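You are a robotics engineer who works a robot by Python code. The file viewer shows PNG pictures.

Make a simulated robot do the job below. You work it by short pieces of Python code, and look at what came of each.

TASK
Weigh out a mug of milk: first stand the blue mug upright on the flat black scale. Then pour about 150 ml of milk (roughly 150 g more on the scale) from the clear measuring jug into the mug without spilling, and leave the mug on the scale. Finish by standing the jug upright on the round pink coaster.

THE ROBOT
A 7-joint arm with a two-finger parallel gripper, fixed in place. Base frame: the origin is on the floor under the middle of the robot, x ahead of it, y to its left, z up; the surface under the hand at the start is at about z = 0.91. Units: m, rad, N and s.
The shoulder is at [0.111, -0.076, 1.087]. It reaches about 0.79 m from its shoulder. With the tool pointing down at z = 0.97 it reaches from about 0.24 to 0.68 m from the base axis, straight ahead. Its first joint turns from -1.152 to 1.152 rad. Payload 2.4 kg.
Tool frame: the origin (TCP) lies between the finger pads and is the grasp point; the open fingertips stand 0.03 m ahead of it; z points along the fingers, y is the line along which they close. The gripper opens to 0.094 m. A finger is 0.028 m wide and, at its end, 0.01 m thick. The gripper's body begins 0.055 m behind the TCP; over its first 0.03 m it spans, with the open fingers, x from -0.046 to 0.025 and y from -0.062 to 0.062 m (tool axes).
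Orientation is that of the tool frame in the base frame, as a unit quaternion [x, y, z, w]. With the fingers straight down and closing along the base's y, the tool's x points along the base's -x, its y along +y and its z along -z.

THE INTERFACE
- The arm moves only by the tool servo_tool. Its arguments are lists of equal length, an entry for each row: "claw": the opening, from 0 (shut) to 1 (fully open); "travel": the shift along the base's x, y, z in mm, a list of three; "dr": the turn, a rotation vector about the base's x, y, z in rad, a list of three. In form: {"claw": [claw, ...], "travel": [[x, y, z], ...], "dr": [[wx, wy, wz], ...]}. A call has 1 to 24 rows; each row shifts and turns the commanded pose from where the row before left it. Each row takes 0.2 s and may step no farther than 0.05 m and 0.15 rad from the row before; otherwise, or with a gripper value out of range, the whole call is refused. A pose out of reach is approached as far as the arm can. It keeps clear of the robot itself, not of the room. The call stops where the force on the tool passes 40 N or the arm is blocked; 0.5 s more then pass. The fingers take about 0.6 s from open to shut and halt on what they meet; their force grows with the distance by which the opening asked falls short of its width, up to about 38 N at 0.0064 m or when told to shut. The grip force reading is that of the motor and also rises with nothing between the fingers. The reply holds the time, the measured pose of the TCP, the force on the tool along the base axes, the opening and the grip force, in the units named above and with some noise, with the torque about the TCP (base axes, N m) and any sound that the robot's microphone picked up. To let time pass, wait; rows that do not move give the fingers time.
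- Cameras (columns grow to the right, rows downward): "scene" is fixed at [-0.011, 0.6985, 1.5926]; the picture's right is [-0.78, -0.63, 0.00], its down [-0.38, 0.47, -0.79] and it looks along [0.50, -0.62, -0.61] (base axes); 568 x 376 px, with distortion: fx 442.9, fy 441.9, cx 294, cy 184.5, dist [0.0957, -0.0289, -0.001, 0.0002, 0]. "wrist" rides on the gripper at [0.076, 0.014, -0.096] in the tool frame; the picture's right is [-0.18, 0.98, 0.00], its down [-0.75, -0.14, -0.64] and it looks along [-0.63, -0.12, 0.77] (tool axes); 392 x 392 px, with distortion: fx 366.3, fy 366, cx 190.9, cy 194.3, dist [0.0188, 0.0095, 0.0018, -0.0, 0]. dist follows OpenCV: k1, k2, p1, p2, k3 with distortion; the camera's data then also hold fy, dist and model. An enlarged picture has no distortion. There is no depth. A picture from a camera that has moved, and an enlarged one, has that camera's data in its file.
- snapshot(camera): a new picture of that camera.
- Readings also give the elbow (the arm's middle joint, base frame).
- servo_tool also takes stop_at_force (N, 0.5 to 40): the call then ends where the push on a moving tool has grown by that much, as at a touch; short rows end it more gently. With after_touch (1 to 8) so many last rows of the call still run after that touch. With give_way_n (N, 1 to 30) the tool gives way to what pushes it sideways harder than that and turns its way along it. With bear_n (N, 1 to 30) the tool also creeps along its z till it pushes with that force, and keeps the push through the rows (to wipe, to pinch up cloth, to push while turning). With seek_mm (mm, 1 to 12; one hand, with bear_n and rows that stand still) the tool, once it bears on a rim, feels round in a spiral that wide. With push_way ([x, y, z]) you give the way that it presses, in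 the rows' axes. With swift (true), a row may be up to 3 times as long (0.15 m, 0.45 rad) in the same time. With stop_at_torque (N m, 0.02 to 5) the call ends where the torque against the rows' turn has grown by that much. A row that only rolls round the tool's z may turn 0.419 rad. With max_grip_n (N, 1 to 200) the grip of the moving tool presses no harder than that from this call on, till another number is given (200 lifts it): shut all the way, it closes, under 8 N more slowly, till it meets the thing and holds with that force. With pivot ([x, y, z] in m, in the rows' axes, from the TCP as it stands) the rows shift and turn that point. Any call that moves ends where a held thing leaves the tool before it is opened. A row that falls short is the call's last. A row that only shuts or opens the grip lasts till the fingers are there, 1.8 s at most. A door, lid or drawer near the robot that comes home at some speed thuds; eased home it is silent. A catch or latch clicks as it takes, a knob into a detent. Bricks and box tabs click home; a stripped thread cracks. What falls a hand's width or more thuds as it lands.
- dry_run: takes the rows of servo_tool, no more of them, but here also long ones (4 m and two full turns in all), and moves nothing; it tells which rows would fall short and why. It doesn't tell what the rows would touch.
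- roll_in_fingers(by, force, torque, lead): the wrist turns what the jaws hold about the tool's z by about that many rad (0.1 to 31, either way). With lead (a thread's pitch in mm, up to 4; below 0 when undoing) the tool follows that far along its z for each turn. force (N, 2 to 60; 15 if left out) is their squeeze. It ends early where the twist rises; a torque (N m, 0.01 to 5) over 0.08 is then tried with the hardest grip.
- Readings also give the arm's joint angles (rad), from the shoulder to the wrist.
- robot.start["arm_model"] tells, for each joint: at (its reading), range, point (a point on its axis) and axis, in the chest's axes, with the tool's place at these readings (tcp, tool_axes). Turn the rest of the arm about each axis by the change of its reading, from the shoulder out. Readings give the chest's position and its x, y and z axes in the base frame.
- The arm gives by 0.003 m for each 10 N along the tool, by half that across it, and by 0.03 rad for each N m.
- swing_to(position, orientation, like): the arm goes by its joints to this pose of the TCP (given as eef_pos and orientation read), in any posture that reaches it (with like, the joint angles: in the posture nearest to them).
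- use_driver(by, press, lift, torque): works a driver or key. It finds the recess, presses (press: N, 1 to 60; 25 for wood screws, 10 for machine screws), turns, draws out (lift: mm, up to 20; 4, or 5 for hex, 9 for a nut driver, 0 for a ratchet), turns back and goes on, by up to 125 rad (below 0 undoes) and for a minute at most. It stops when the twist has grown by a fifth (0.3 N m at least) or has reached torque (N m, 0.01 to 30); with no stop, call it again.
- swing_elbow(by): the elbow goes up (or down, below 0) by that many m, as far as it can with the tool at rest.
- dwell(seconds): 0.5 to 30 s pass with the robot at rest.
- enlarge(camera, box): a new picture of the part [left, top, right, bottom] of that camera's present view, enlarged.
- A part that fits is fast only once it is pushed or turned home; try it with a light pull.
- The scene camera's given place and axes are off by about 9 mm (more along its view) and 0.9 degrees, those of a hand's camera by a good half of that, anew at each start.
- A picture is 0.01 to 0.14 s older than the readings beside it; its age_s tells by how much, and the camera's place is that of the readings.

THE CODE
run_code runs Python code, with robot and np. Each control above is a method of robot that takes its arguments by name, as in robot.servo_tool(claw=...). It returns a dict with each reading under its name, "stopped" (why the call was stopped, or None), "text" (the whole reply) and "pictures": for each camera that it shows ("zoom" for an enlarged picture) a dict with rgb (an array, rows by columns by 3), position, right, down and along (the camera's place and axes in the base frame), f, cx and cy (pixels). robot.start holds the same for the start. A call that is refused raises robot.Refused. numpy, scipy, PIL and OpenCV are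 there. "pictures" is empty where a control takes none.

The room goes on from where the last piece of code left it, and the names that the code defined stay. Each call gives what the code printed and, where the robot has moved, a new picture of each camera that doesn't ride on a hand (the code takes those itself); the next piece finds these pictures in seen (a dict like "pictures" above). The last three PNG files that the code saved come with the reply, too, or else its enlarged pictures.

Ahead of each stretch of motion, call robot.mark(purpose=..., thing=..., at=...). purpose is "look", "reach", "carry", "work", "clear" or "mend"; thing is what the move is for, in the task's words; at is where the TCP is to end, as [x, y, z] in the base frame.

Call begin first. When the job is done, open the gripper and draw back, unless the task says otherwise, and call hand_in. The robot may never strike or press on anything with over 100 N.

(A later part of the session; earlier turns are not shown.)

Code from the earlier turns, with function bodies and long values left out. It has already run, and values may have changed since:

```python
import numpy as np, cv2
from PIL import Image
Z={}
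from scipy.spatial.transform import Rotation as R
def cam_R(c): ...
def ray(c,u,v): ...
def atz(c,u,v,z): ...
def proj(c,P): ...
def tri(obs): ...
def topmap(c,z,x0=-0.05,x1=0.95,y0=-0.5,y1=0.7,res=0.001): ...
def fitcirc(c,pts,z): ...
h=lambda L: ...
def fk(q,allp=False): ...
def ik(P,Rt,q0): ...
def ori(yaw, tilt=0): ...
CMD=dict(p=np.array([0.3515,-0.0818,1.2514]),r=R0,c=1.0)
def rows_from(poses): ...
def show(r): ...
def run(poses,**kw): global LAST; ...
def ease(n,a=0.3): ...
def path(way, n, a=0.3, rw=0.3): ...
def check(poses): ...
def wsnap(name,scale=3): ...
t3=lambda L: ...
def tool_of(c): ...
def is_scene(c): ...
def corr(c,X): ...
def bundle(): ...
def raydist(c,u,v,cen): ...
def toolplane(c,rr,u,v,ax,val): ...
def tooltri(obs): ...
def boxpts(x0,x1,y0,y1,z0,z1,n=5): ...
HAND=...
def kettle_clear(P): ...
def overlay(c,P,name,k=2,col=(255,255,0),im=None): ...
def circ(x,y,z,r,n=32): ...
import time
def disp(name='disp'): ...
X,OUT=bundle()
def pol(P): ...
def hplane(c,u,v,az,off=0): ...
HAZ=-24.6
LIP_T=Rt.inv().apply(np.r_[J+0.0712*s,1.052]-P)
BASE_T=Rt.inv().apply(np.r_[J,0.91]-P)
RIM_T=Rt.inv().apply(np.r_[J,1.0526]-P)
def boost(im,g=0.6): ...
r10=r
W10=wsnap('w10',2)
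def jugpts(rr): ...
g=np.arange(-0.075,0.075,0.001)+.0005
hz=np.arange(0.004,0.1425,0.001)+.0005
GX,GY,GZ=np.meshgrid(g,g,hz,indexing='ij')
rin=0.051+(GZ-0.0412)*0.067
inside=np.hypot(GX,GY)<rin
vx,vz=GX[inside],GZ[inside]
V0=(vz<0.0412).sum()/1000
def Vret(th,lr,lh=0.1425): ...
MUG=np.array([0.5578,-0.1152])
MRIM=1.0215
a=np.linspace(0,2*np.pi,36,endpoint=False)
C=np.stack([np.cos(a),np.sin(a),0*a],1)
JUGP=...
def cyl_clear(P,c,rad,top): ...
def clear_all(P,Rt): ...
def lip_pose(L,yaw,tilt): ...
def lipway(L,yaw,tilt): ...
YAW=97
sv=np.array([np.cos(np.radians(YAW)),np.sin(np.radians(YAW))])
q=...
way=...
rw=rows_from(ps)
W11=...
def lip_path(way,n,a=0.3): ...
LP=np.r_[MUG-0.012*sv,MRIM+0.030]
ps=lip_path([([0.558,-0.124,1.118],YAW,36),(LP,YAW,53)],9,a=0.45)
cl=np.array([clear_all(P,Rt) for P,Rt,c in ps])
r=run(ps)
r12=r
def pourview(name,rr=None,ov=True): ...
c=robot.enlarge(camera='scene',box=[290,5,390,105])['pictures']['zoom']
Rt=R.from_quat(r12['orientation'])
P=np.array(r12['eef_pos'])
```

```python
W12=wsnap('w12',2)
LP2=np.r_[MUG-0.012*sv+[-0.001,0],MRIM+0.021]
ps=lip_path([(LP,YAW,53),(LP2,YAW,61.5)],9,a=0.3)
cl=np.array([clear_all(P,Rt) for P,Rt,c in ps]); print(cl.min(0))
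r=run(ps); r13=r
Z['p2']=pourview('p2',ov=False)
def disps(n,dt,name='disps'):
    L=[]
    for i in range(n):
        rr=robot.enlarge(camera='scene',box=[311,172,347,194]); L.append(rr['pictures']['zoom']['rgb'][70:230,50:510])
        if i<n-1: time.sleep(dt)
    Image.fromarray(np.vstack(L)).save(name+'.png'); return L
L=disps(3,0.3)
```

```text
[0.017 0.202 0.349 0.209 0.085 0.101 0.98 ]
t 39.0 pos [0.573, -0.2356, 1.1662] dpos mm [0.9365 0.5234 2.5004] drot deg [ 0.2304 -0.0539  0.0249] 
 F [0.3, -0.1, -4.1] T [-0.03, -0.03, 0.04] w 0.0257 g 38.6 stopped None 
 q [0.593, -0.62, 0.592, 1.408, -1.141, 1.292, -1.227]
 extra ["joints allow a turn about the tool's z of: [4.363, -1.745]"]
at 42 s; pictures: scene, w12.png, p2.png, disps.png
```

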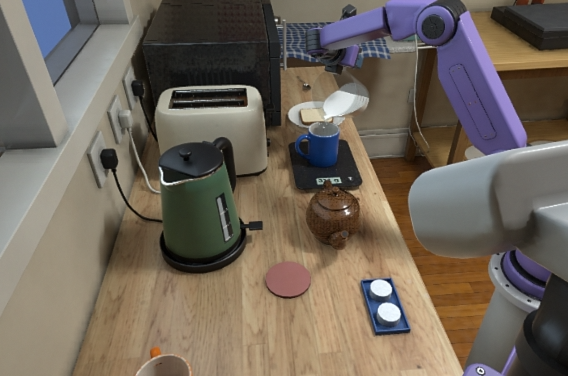

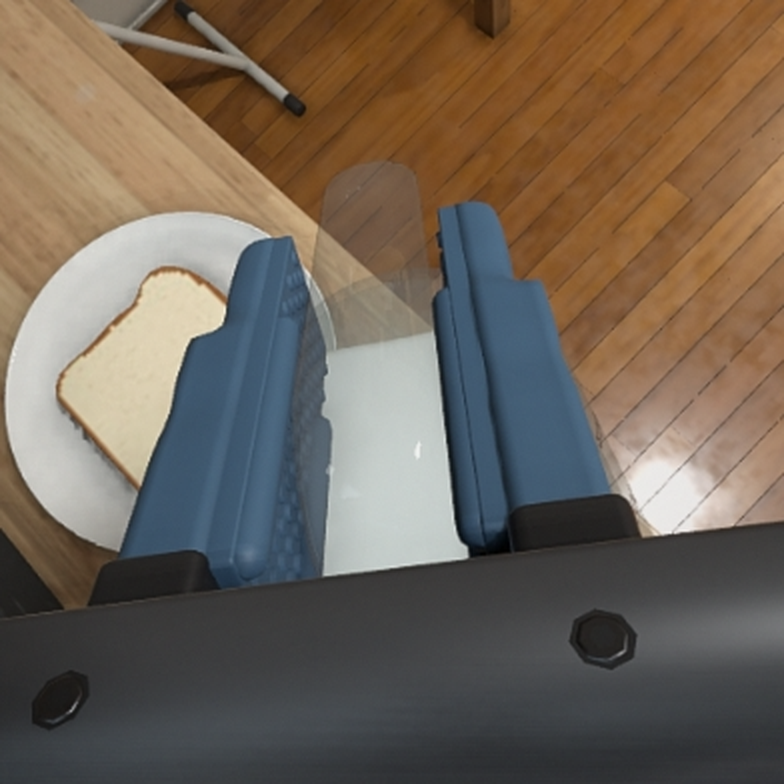

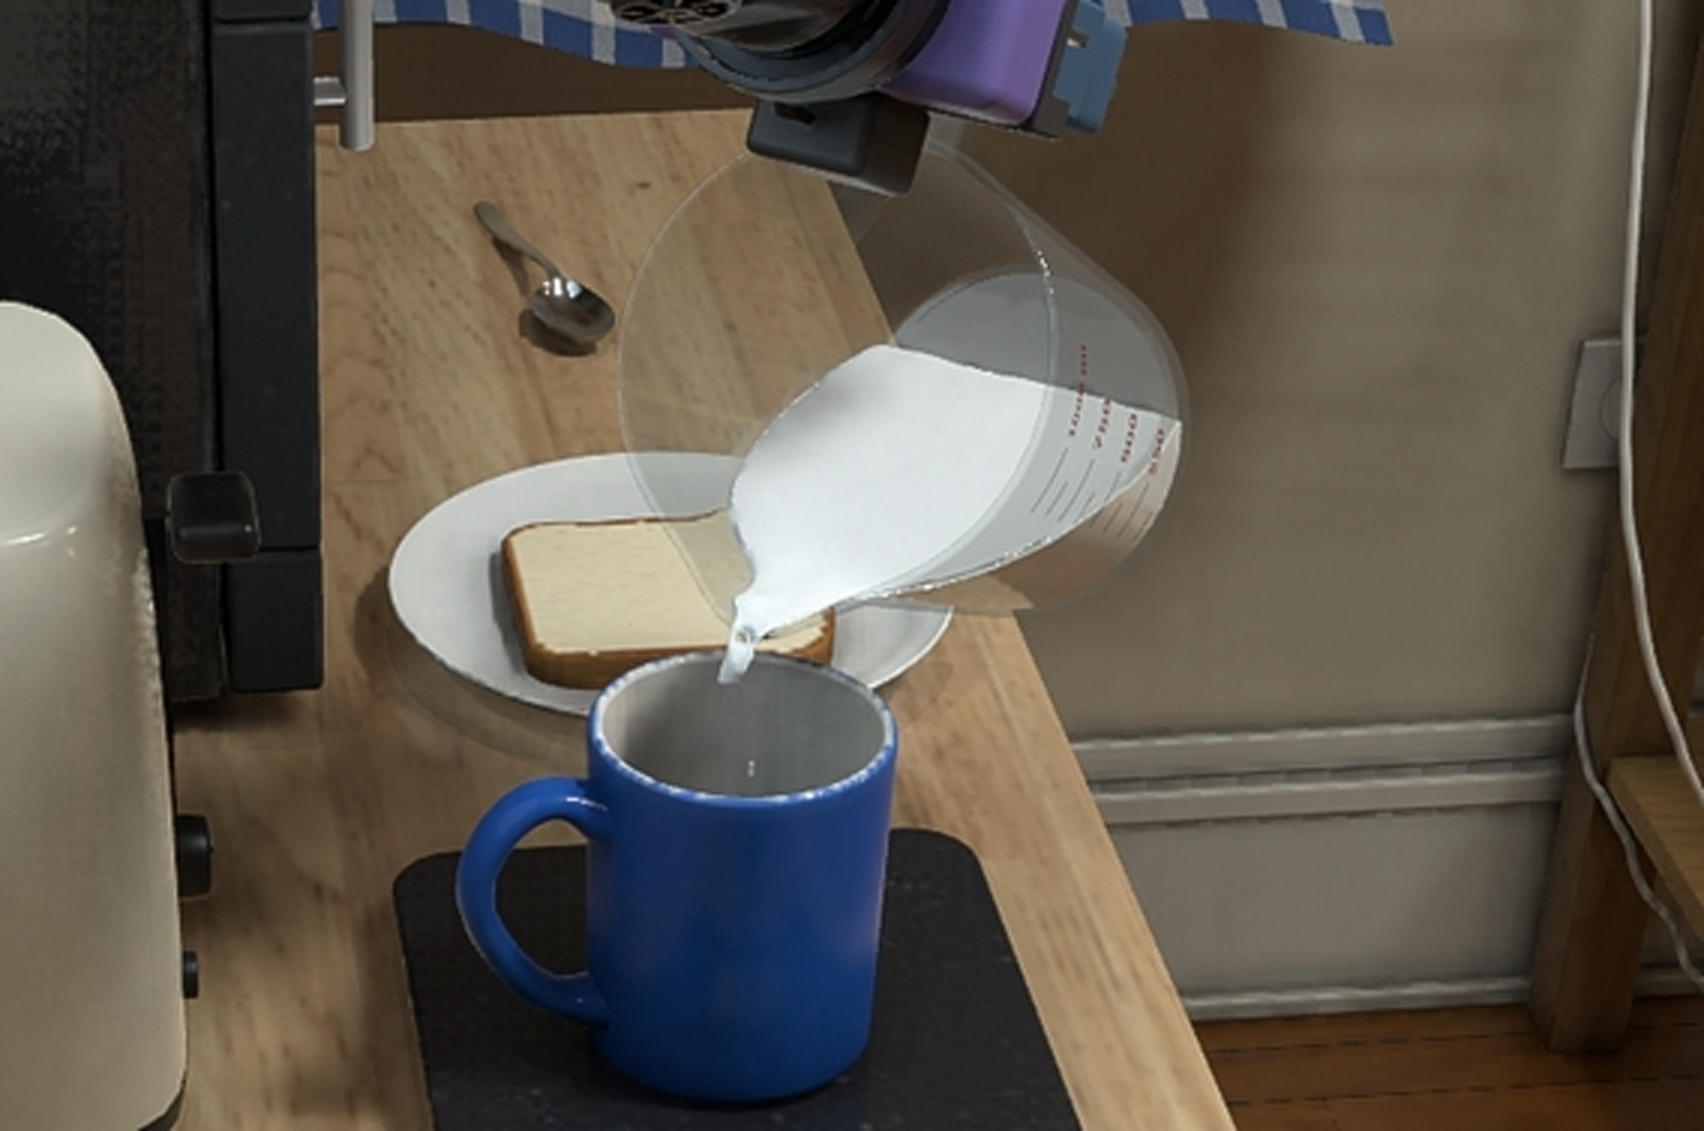

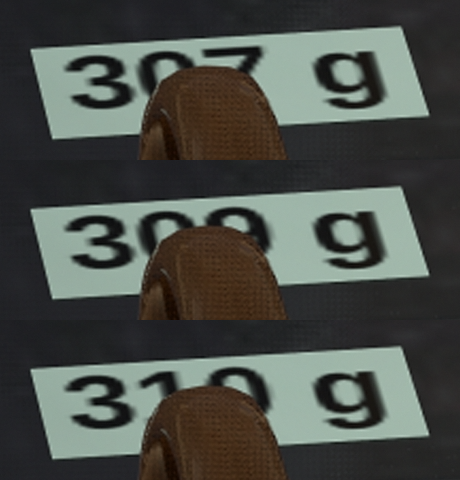

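```python
L0=disps(1,0,'d0')
LP3=np.r_[MUG-0.014*sv+[-0.0015,0],MRIM+0.018]
ps=lip_path([(LP2,YAW,61.5),(LP3,YAW,66.5)],12,a=0.15)
cl=np.array([clear_all(P,Rt) for P,Rt,c in ps]); print(cl.min(0))
r=run(ps); r14=r
Z['p3']=pourview('p3',ov=False)
L=disps(4,0.3)
Image.fromarray(np.vstack(L0+L)).save('disps.png')
```

```text
[0.017 0.201 0.332 0.19  0.085 0.103 0.99 ]
t 46.8 pos [0.5707, -0.2271, 1.1717] dpos mm [0.231  0.109  1.8847] drot deg [ 0.1062 -0.2956  0.0816] 
 F [0.3, 0.1, -4.4] T [0.03, 0.01, 0.02] w 0.0257 g 37.8 stopped None 
 q [0.581, -0.642, 0.59, 1.447, -1.225, 1.335, -1.154]
 extra ["joints allow a turn about the tool's z of: [4.189, -1.745]"]
at 50 s; pictures: scene, d0.png, p3.png, disps.png
```

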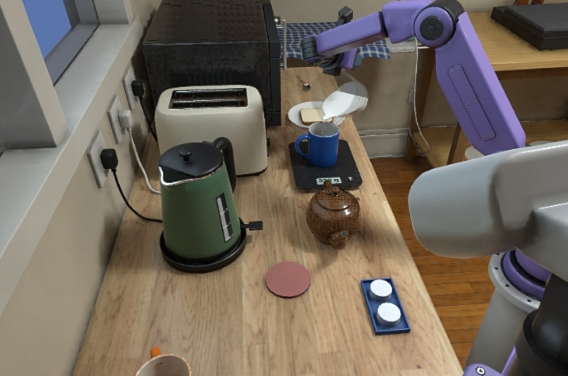

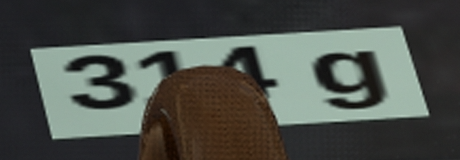

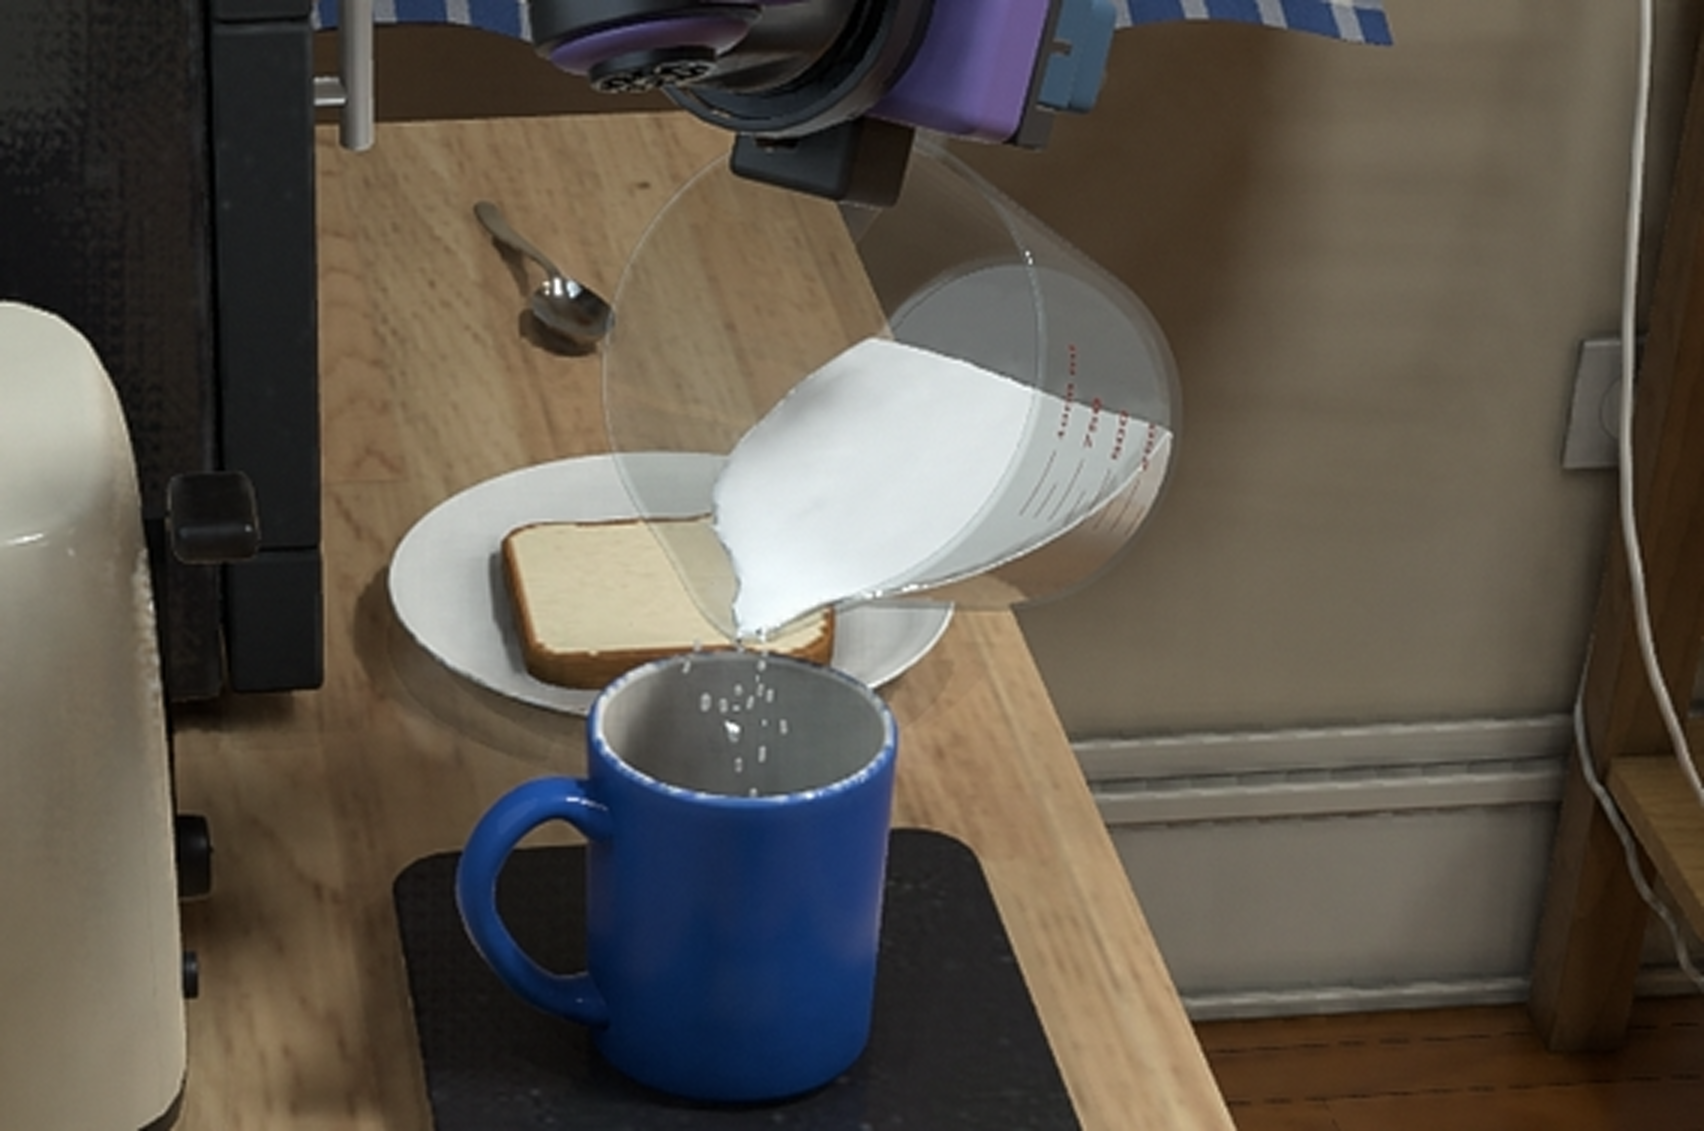

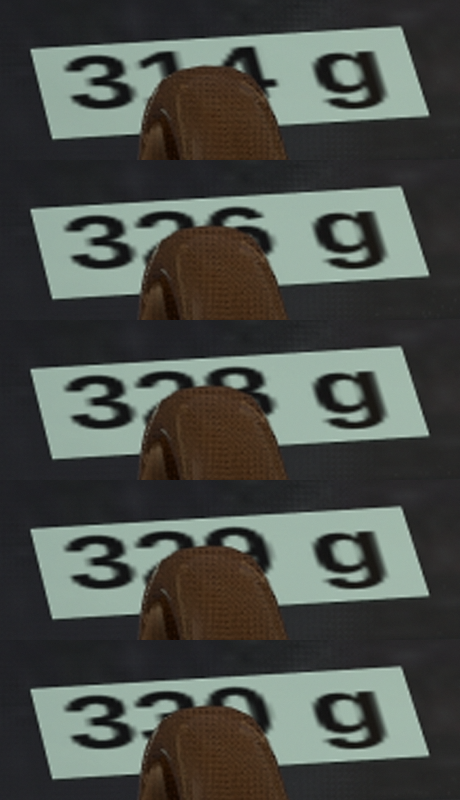

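```python
W14=wsnap('w14',2)
c=robot.enlarge(camera='wrist',box=[130,60,250,180])['pictures']['zoom']; Z['g4']=c
Z['p4']=pourview('p4',ov=False)
L=disps(1,0,'d0')
Image.fromarray(np.hstack([cv2.resize(w['rgb'][50:300,130:250],None,fx=3,fy=3,interpolation=cv2.INTER_CUBIC) for w in (W10,W11,W12,W14)])).save('w14.png')
```

```text
at 55 s; pictures: p4.png, d0.png, w14.png
```

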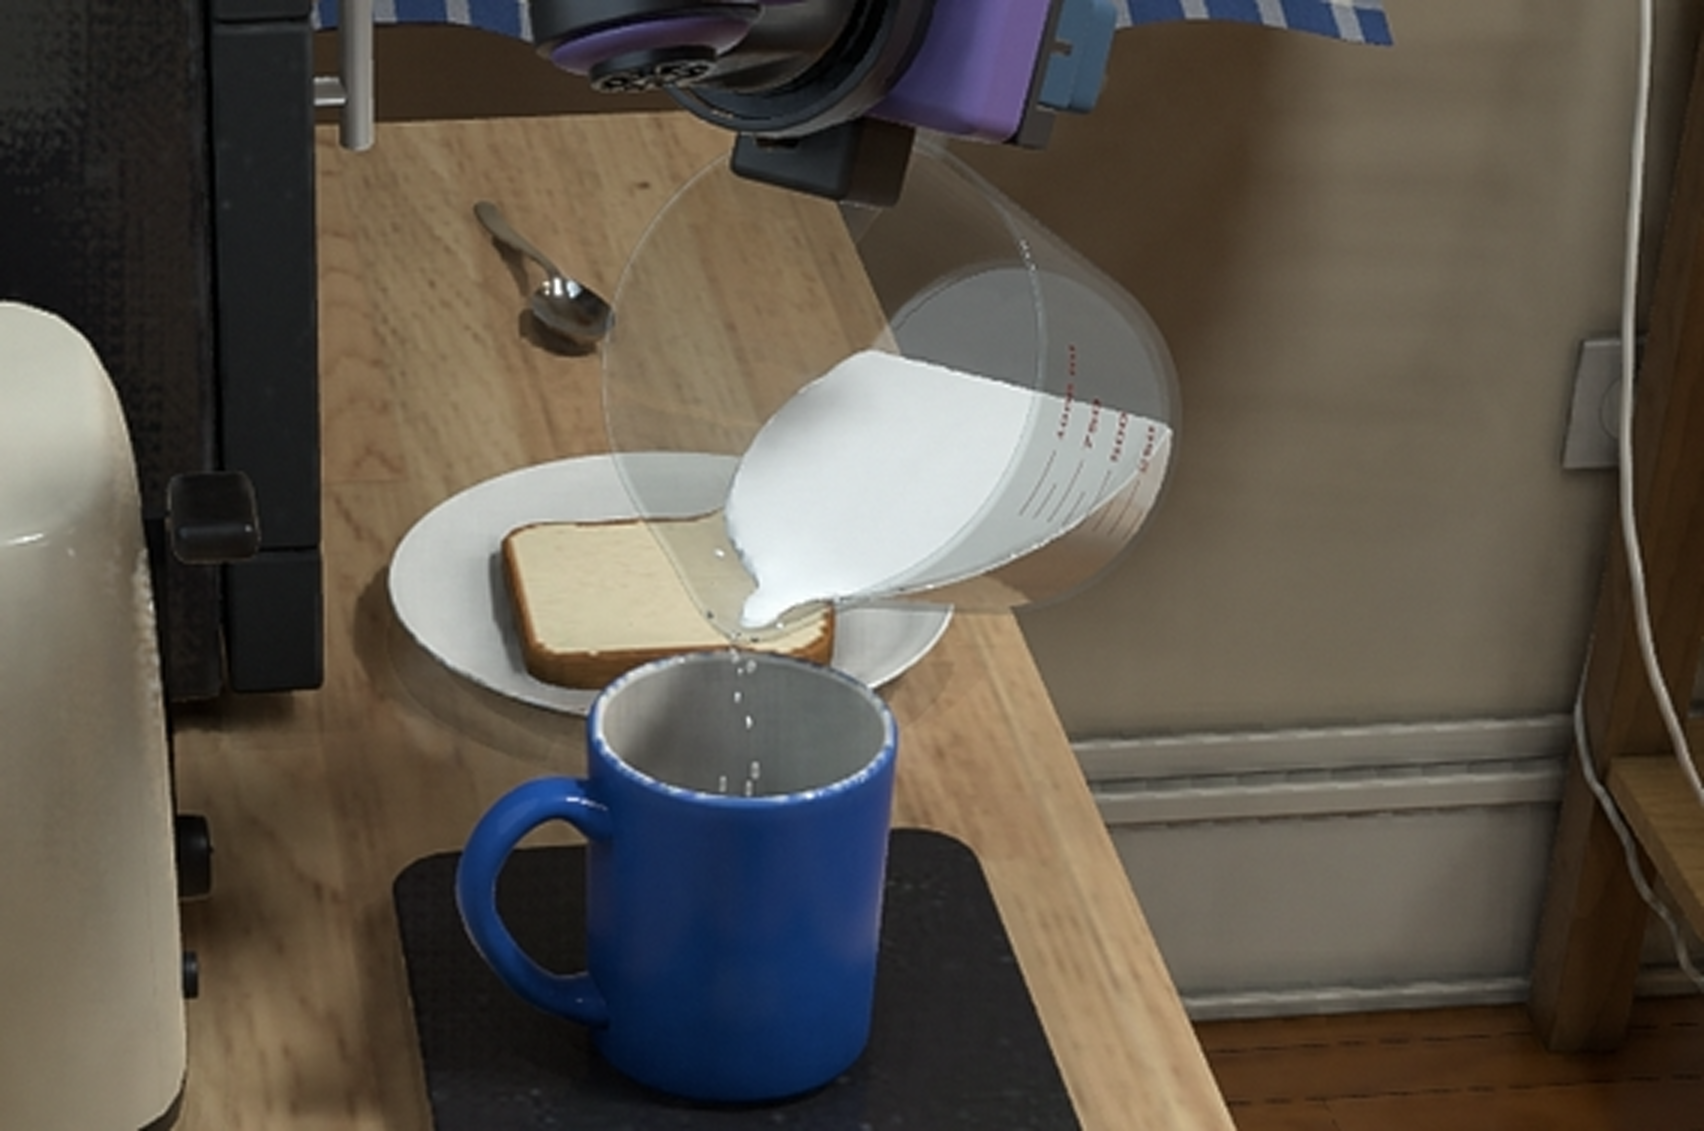

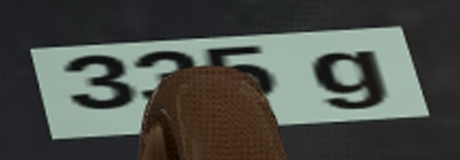

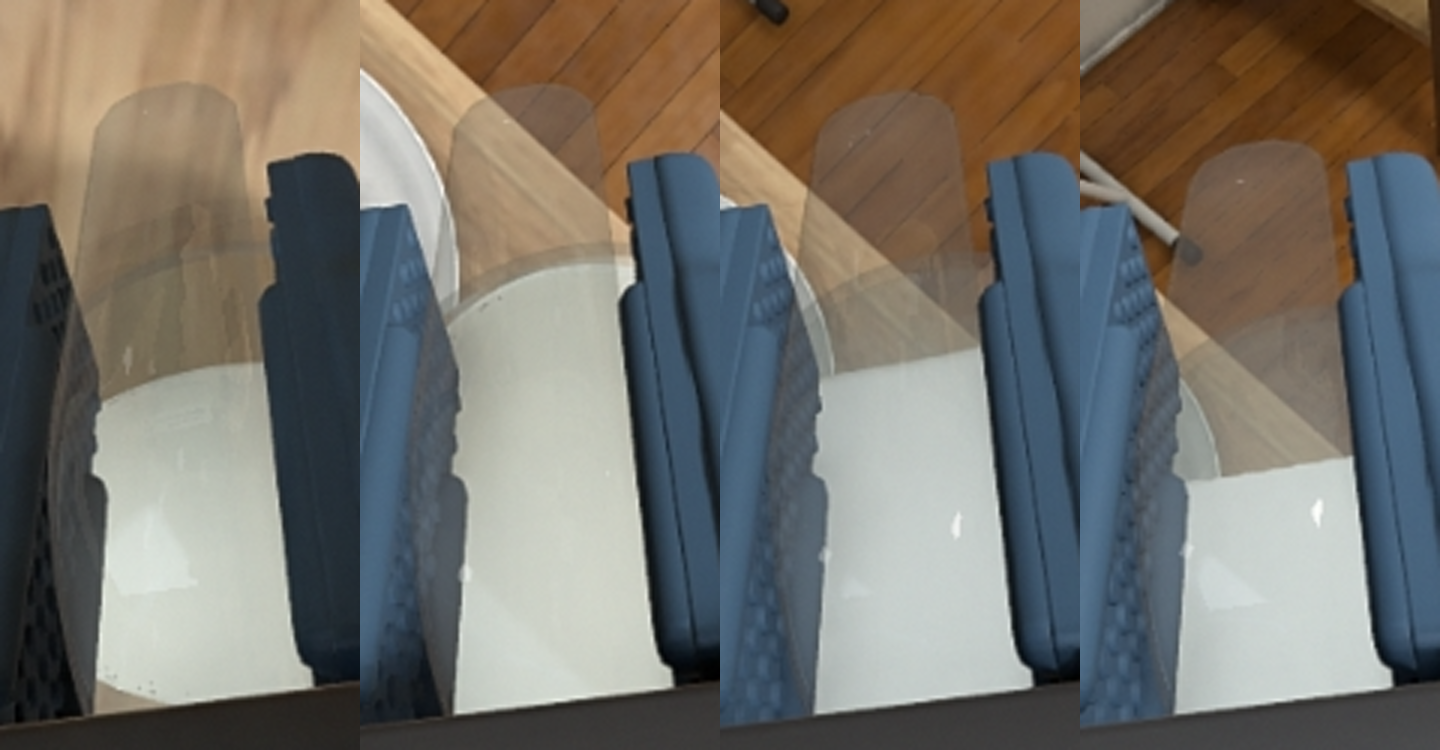

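```python
PIV=np.array([-0.012,0,-0.026])
LIP0,BASE0,RIM0,JUGP0=LIP_T.copy(),BASE_T.copy(),RIM_T.copy(),JUGP.copy()
def slip(Q,d): return PIV+R.from_euler('y',-d,degrees=True).apply(Q-PIV)
HT=np.array([0.006,0,0.086])
print('lip',slip(LIP0,5),'tip',slip(HT,5))
Rt=R.from_quat(r14['orientation']);P=np.array(r14['eef_pos'])
for d in (0,2,4,6,8,12,16,20):
    L=P+Rt.apply(slip(LIP0,d)); print(d,'tip px(3x crop)',(proj(corr(W14,X),P+Rt.apply(slip(HT,d)))[0]-[130,50])*3,'lip s,side,z',np.dot(L[:2]-MUG,sv).round(4),np.cross(sv,L[:2]-MUG).round(4),(L[2]-MRIM).round(4))
def jugpts2(rr,d):
    Rt=R.from_quat(rr['orientation']);P=np.array(rr['eef_pos'])
    Q=np.vstack([RIM0+0.0598*C,BASE0+0.0522*C,[LIP0]]); return P+Rt.apply(slip(Q,d))
im=overlay(Z['p4'],jugpts2(r14,5.5),None,k=3); _=overlay(Z['p4'],jugpts2(r14,0),'ov',k=3,col=(255,0,0),im=im)
```

```text
lip [-0.1573  0.0004 -0.0515] tip [-0.0038  0.      0.0871]
0 tip px(3x crop) [155.2034  66.4508] lip s,side,z -0.0136 0.0007 0.02
2 tip px(3x crop) [159.895   87.6363] lip s,side,z -0.0091 0.0007 0.0225
4 tip px(3x crop) [164.4527 108.5828] lip s,side,z -0.0047 0.0007 0.0252
6 tip px(3x crop) [168.8842 129.3085] lip s,side,z -0.0004 0.0008 0.0281
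8 tip px(3x crop) [173.1966 149.831 ] lip s,side,z 0.0038 0.0008 0.0311
12 tip px(3x crop) [181.4902 190.3336] lip s,side,z 0.0118 0.0008 0.0375
16 tip px(3x crop) [189.3811 230.2183] lip s,side,z 0.0194 0.0009 0.0444
20 tip px(3x crop) [196.9114 269.605 ] lip s,side,z 0.0265 0.0009 0.0519
at 55 s; pictures: ov.png
```

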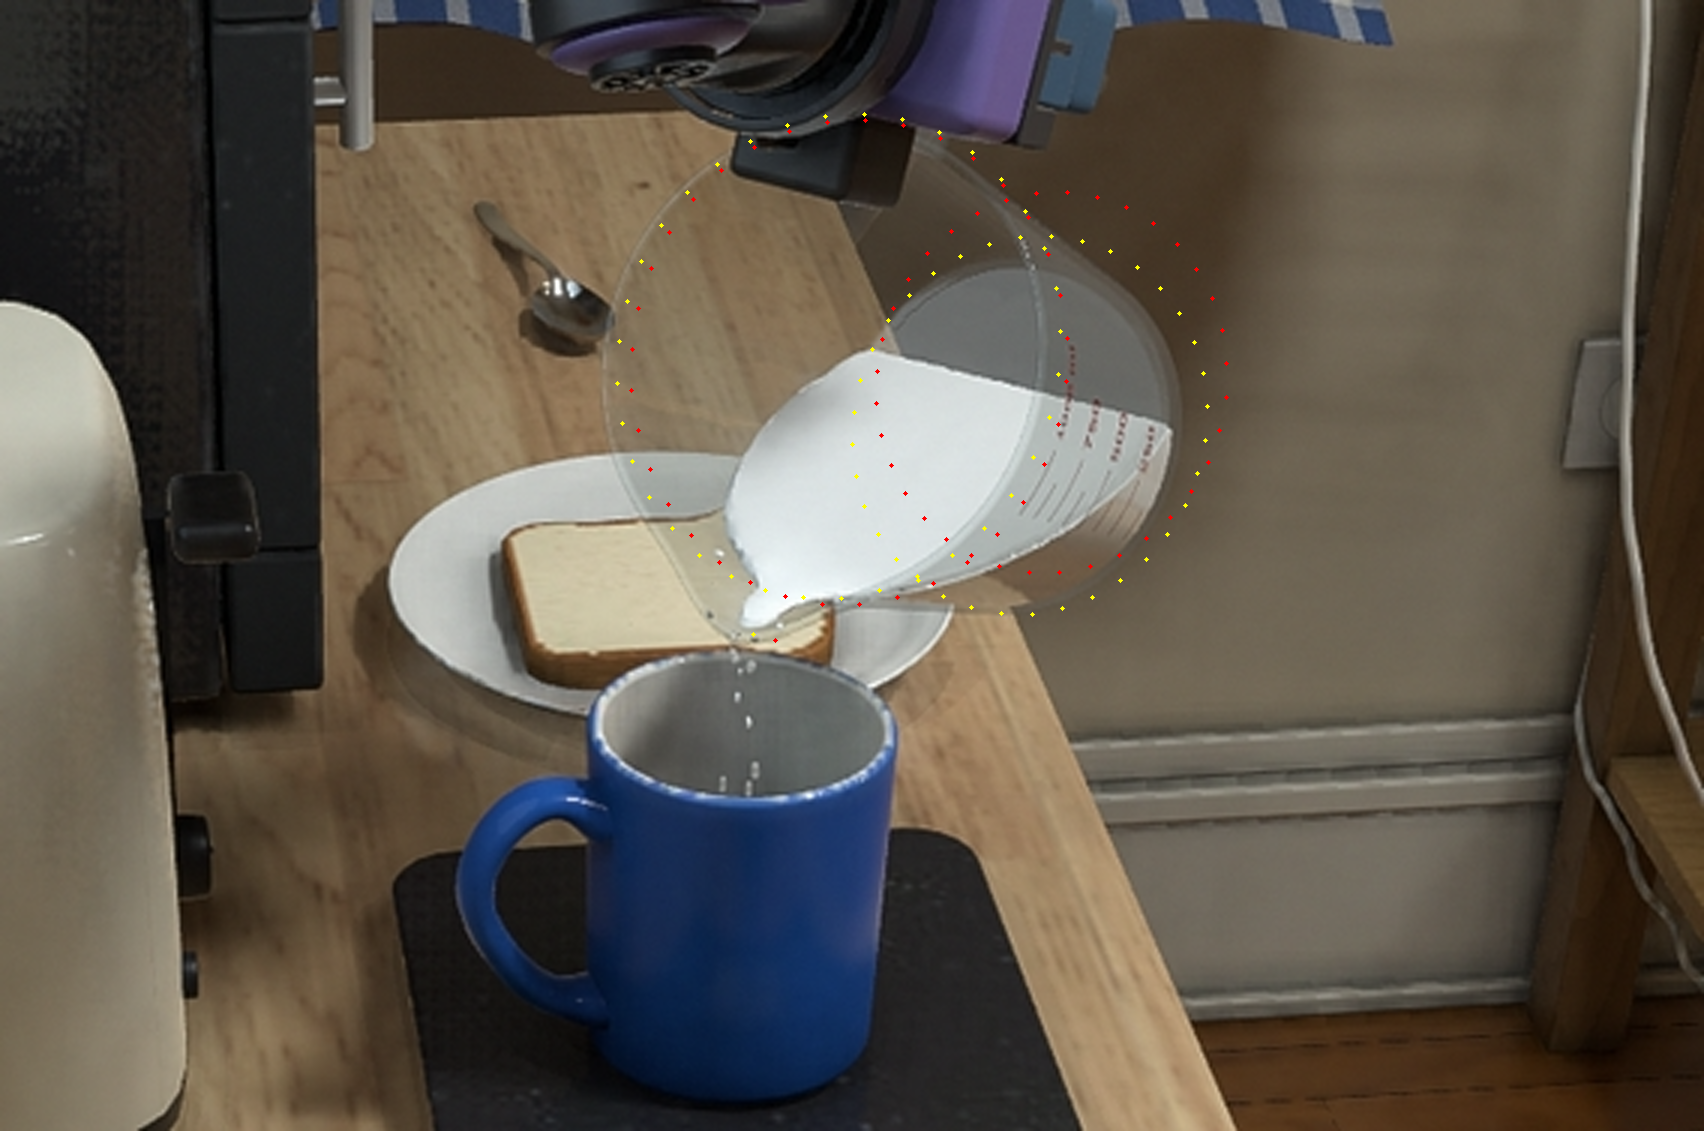

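```python
def pose_for(s_,z_,tilt,d):
    Rt=ori(YAW,tilt); L=np.r_[MUG+s_*sv+[-0.0015,0],MRIM+z_]; return L-Rt.apply(slip(LIP0,d))
TILT=66.5
def pour_to(s_,z_,tilt,d,n,a=0.2):
    global TILT
    ps=path([[*CMD['p'],YAW,TILT,0],[*pose_for(s_,z_,tilt,d),YAW,tilt,0]],n,a=a)
    r=run(ps); TILT=tilt; return r
JUGP=slip(JUGP0,5.5)
print(clear_all(pose_for(-0.012,0.019,71.5,7),ori(YAW,71.5)))
r15=pour_to(-0.012,0.019,71.5,7,12)
Z['p5']=pourview('p5',ov=False)
L=disps(3,0.2)
W15=robot.snapshot(camera='wrist')['pictures']['wrist']
def wstrip(*ws): Image.fromarray(np.hstack([cv2.resize(w['rgb'][50:300,130:250],None,fx=3,fy=3,interpolation=cv2.INTER_CUBIC) for w in ws])).save('wstrip.png')
wstrip(W10,W14,W15)
```

```text
[0.017 0.203 0.317 0.179 0.086 0.103 0.997]
t 60.1 pos [0.5697, -0.2284, 1.1717] dpos mm [-1.0515  1.1101  0.9235] drot deg [-0.2654 -0.1406  0.186 ] 
 F [-0.1, -0.3, -4.0] T [-0.03, 0.02, 0.0] w 0.0257 g 37.7 stopped None 
 q [0.581, -0.653, 0.607, 1.478, -1.316, 1.37, -1.087]
 extra ["joints allow a turn about the tool's z of: [4.189, -1.92]"]
at 63 s; pictures: scene, p5.png, disps.png, wstrip.png
```

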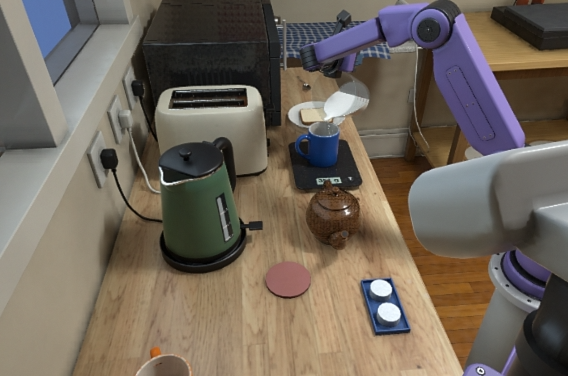

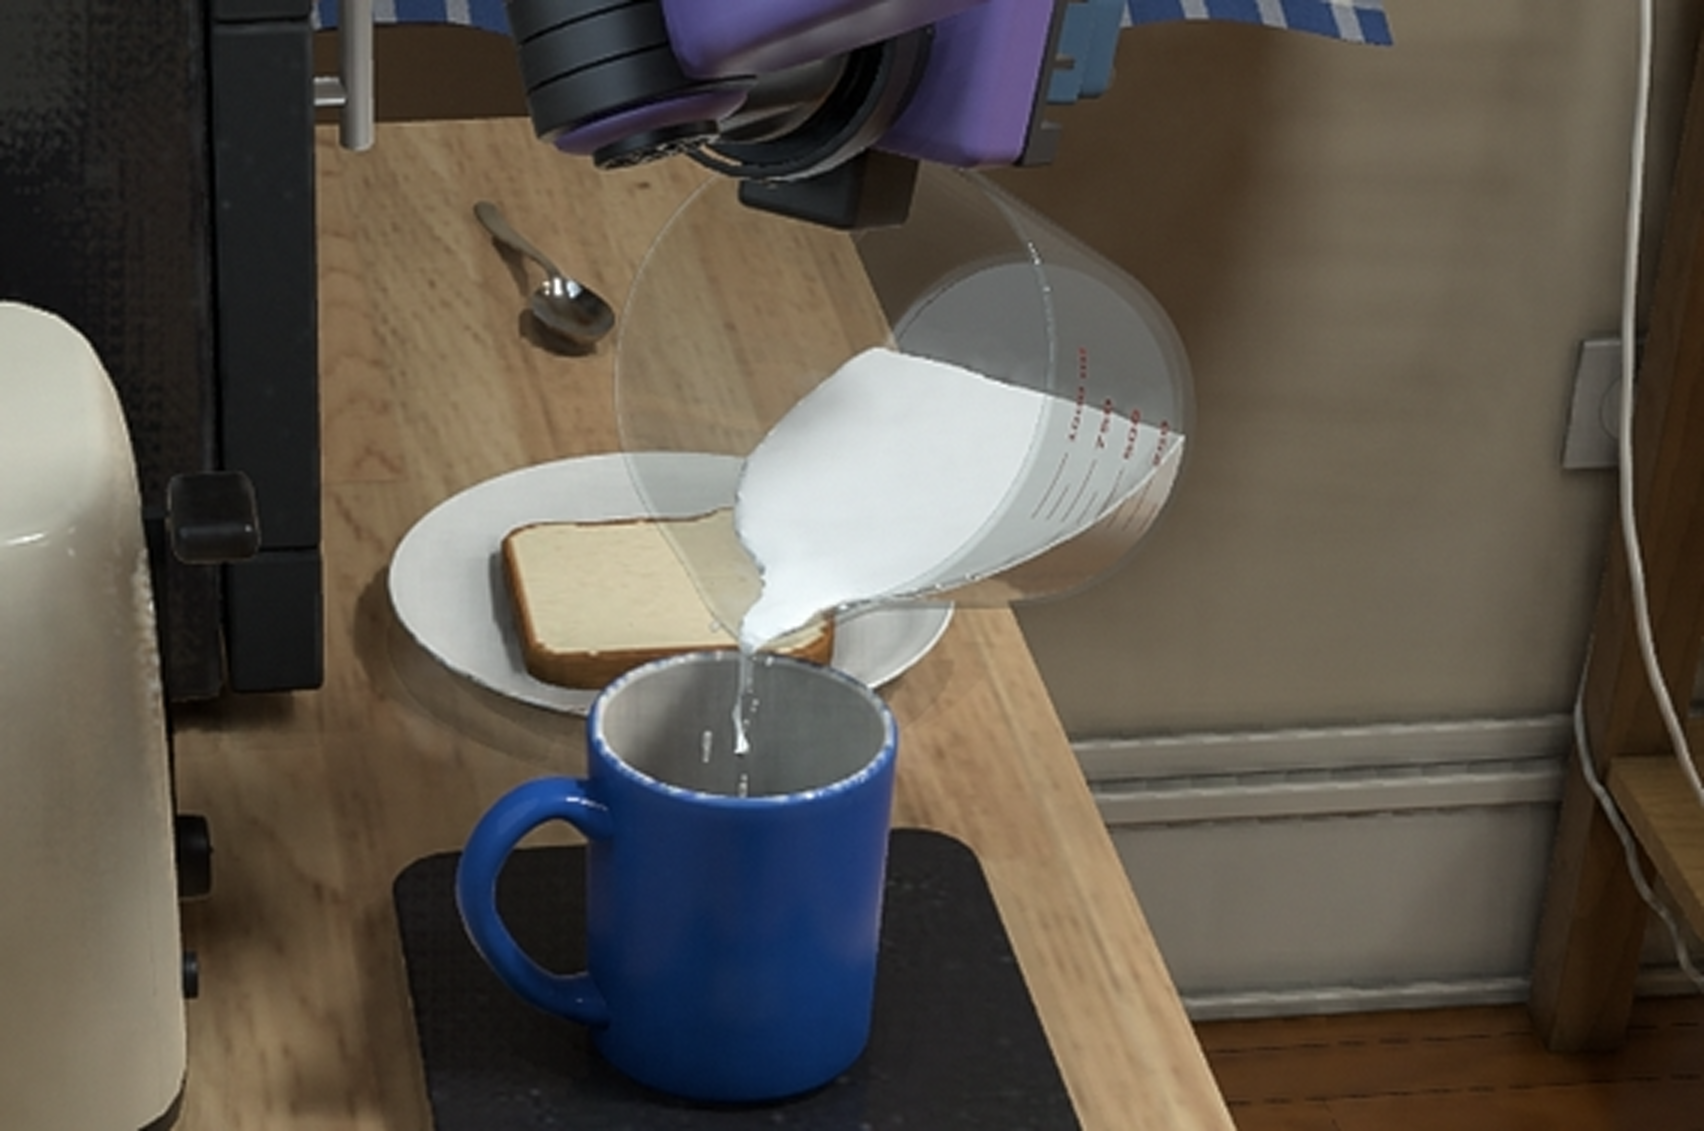

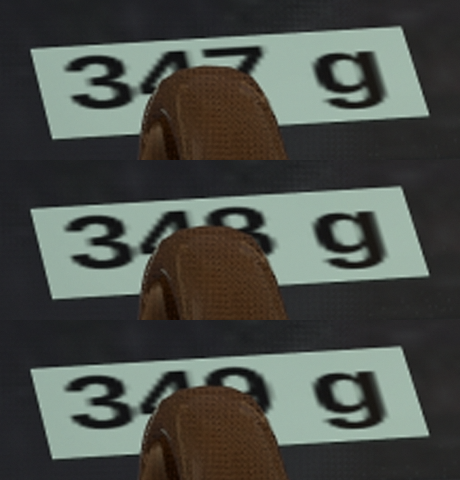

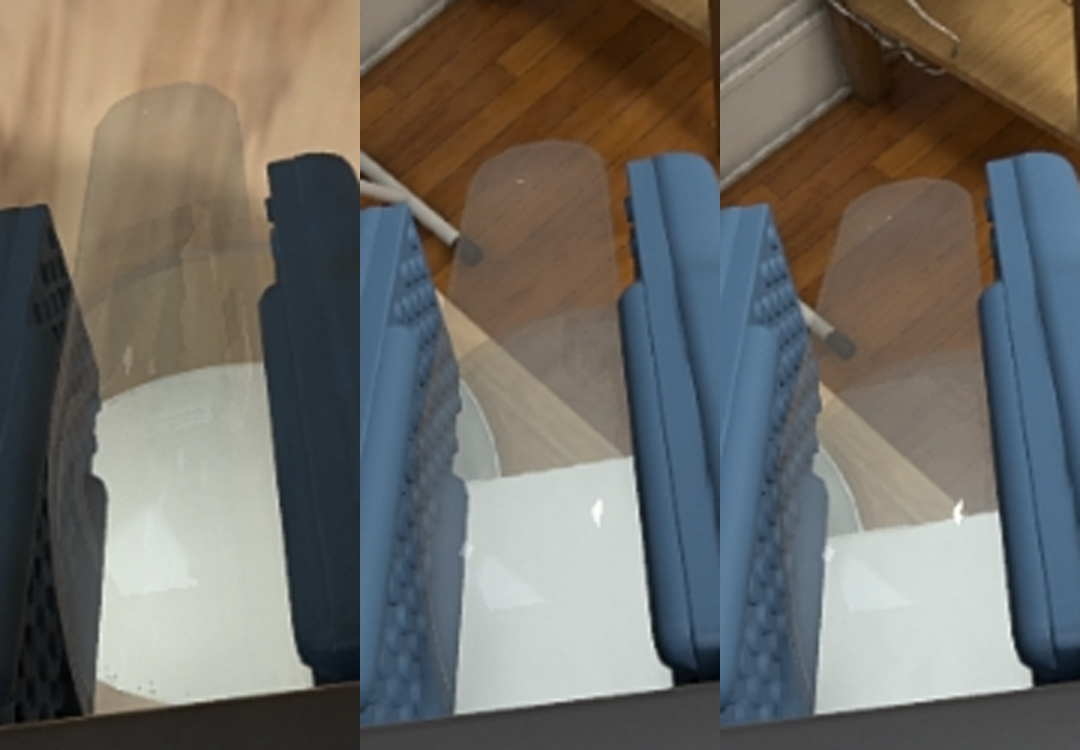

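```python
JUGP=slip(JUGP0,9.2)
print(clear_all(pose_for(-0.011,0.021,77,12.5),ori(YAW,77)))
r16=pour_to(-0.011,0.021,77,12.5,12)
Z['p6']=pourview('p6',ov=False)
L=disps(3,0.2)
W16=robot.snapshot(camera='wrist')['pictures']['wrist']
wstrip(W10,W15,W16)
```

```text
[0.017 0.188 0.303 0.168 0.087 0.103 1.001]
t 68.4 pos [0.5688, -0.229, 1.1773] dpos mm [-1.7771 -0.9102  1.8097] drot deg [ 0.4064 -0.0589  0.3165] 
 F [-0.4, 0.0, -3.6] T [0.02, 0.01, 0.01] w 0.0257 g 38.4 stopped None 
 q [0.576, -0.66, 0.625, 1.497, -1.393, 1.415, -1.037]
 extra ["joints allow a turn about the tool's z of: [4.189, -1.92]"]
at 72 s; pictures: scene, p6.png, disps.png, wstrip.png
```

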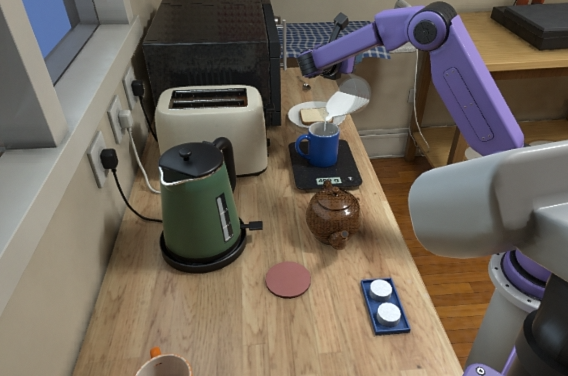

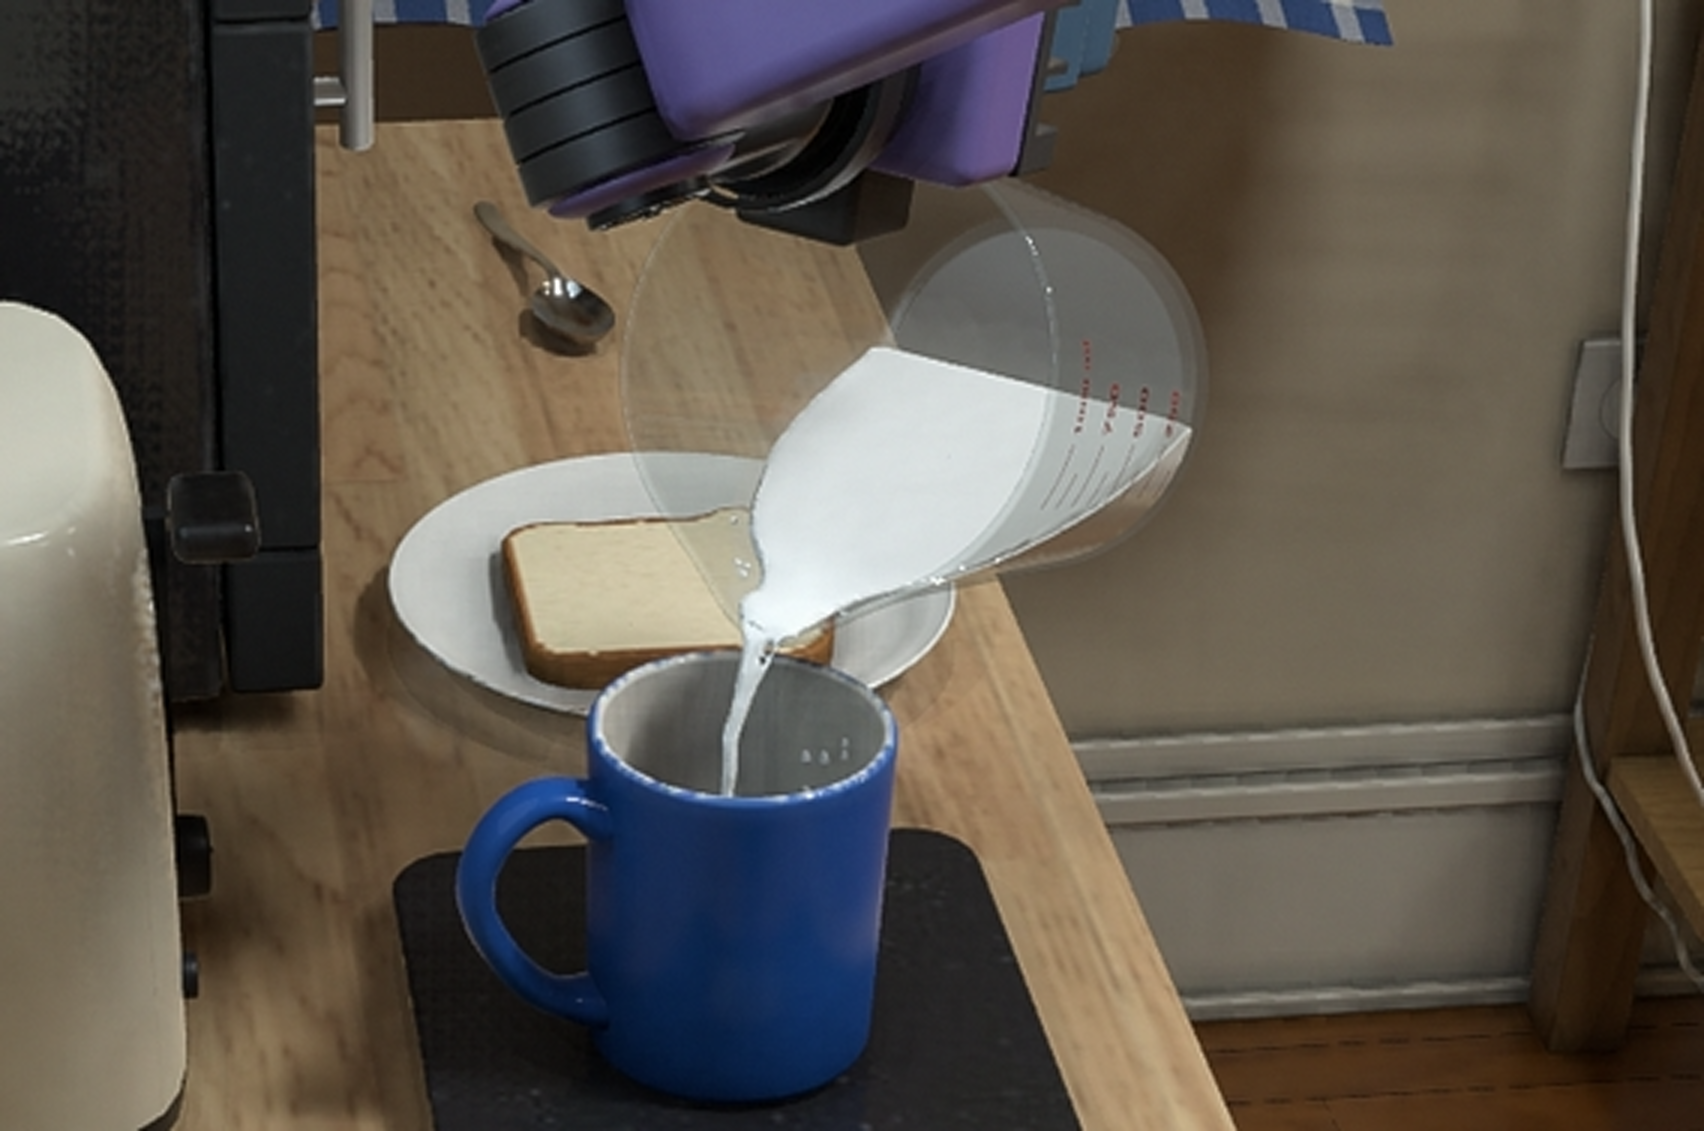

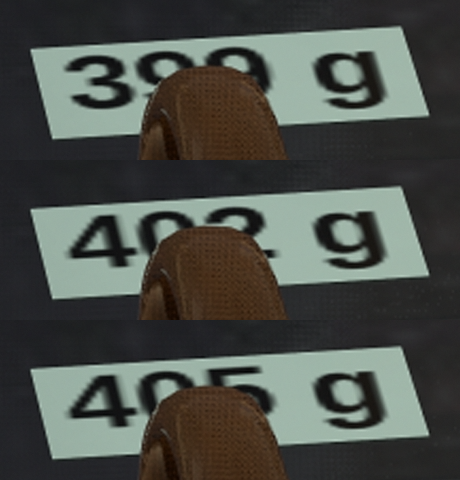

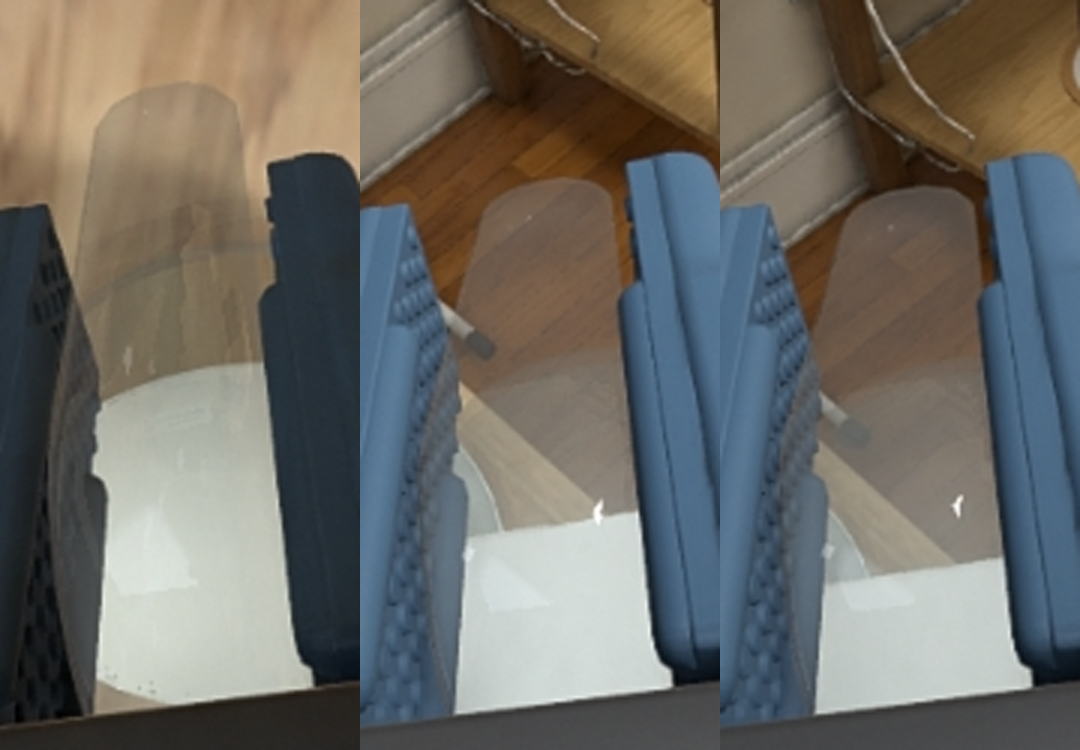

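```python
L0=disps(1,0,'d0')
JUGP=slip(JUGP0,10)
r17=pour_to(-0.013,0.018,78.8,10,5)
Z['p7']=pourview('p7',ov=False)
L=disps(4,0.2)
Image.fromarray(np.vstack(L0+L)).save('disps.png')
```

```text
t 75.7 pos [0.5708, -0.2193, 1.1803] dpos mm [1.1907 0.9078 1.6849] drot deg [ 0.0225 -0.207   0.4087] 
 F [-0.3, 0.2, -2.6] T [0.0, -0.03, -0.01] w 0.0256 g 38.2 stopped None 
 q [0.564, -0.667, 0.632, 1.503, -1.419, 1.447, -1.016]
 extra ["joints allow a turn about the tool's z of: [4.189, -1.92]"]
at 79 s; pictures: scene, d0.png, p7.png, disps.png
```

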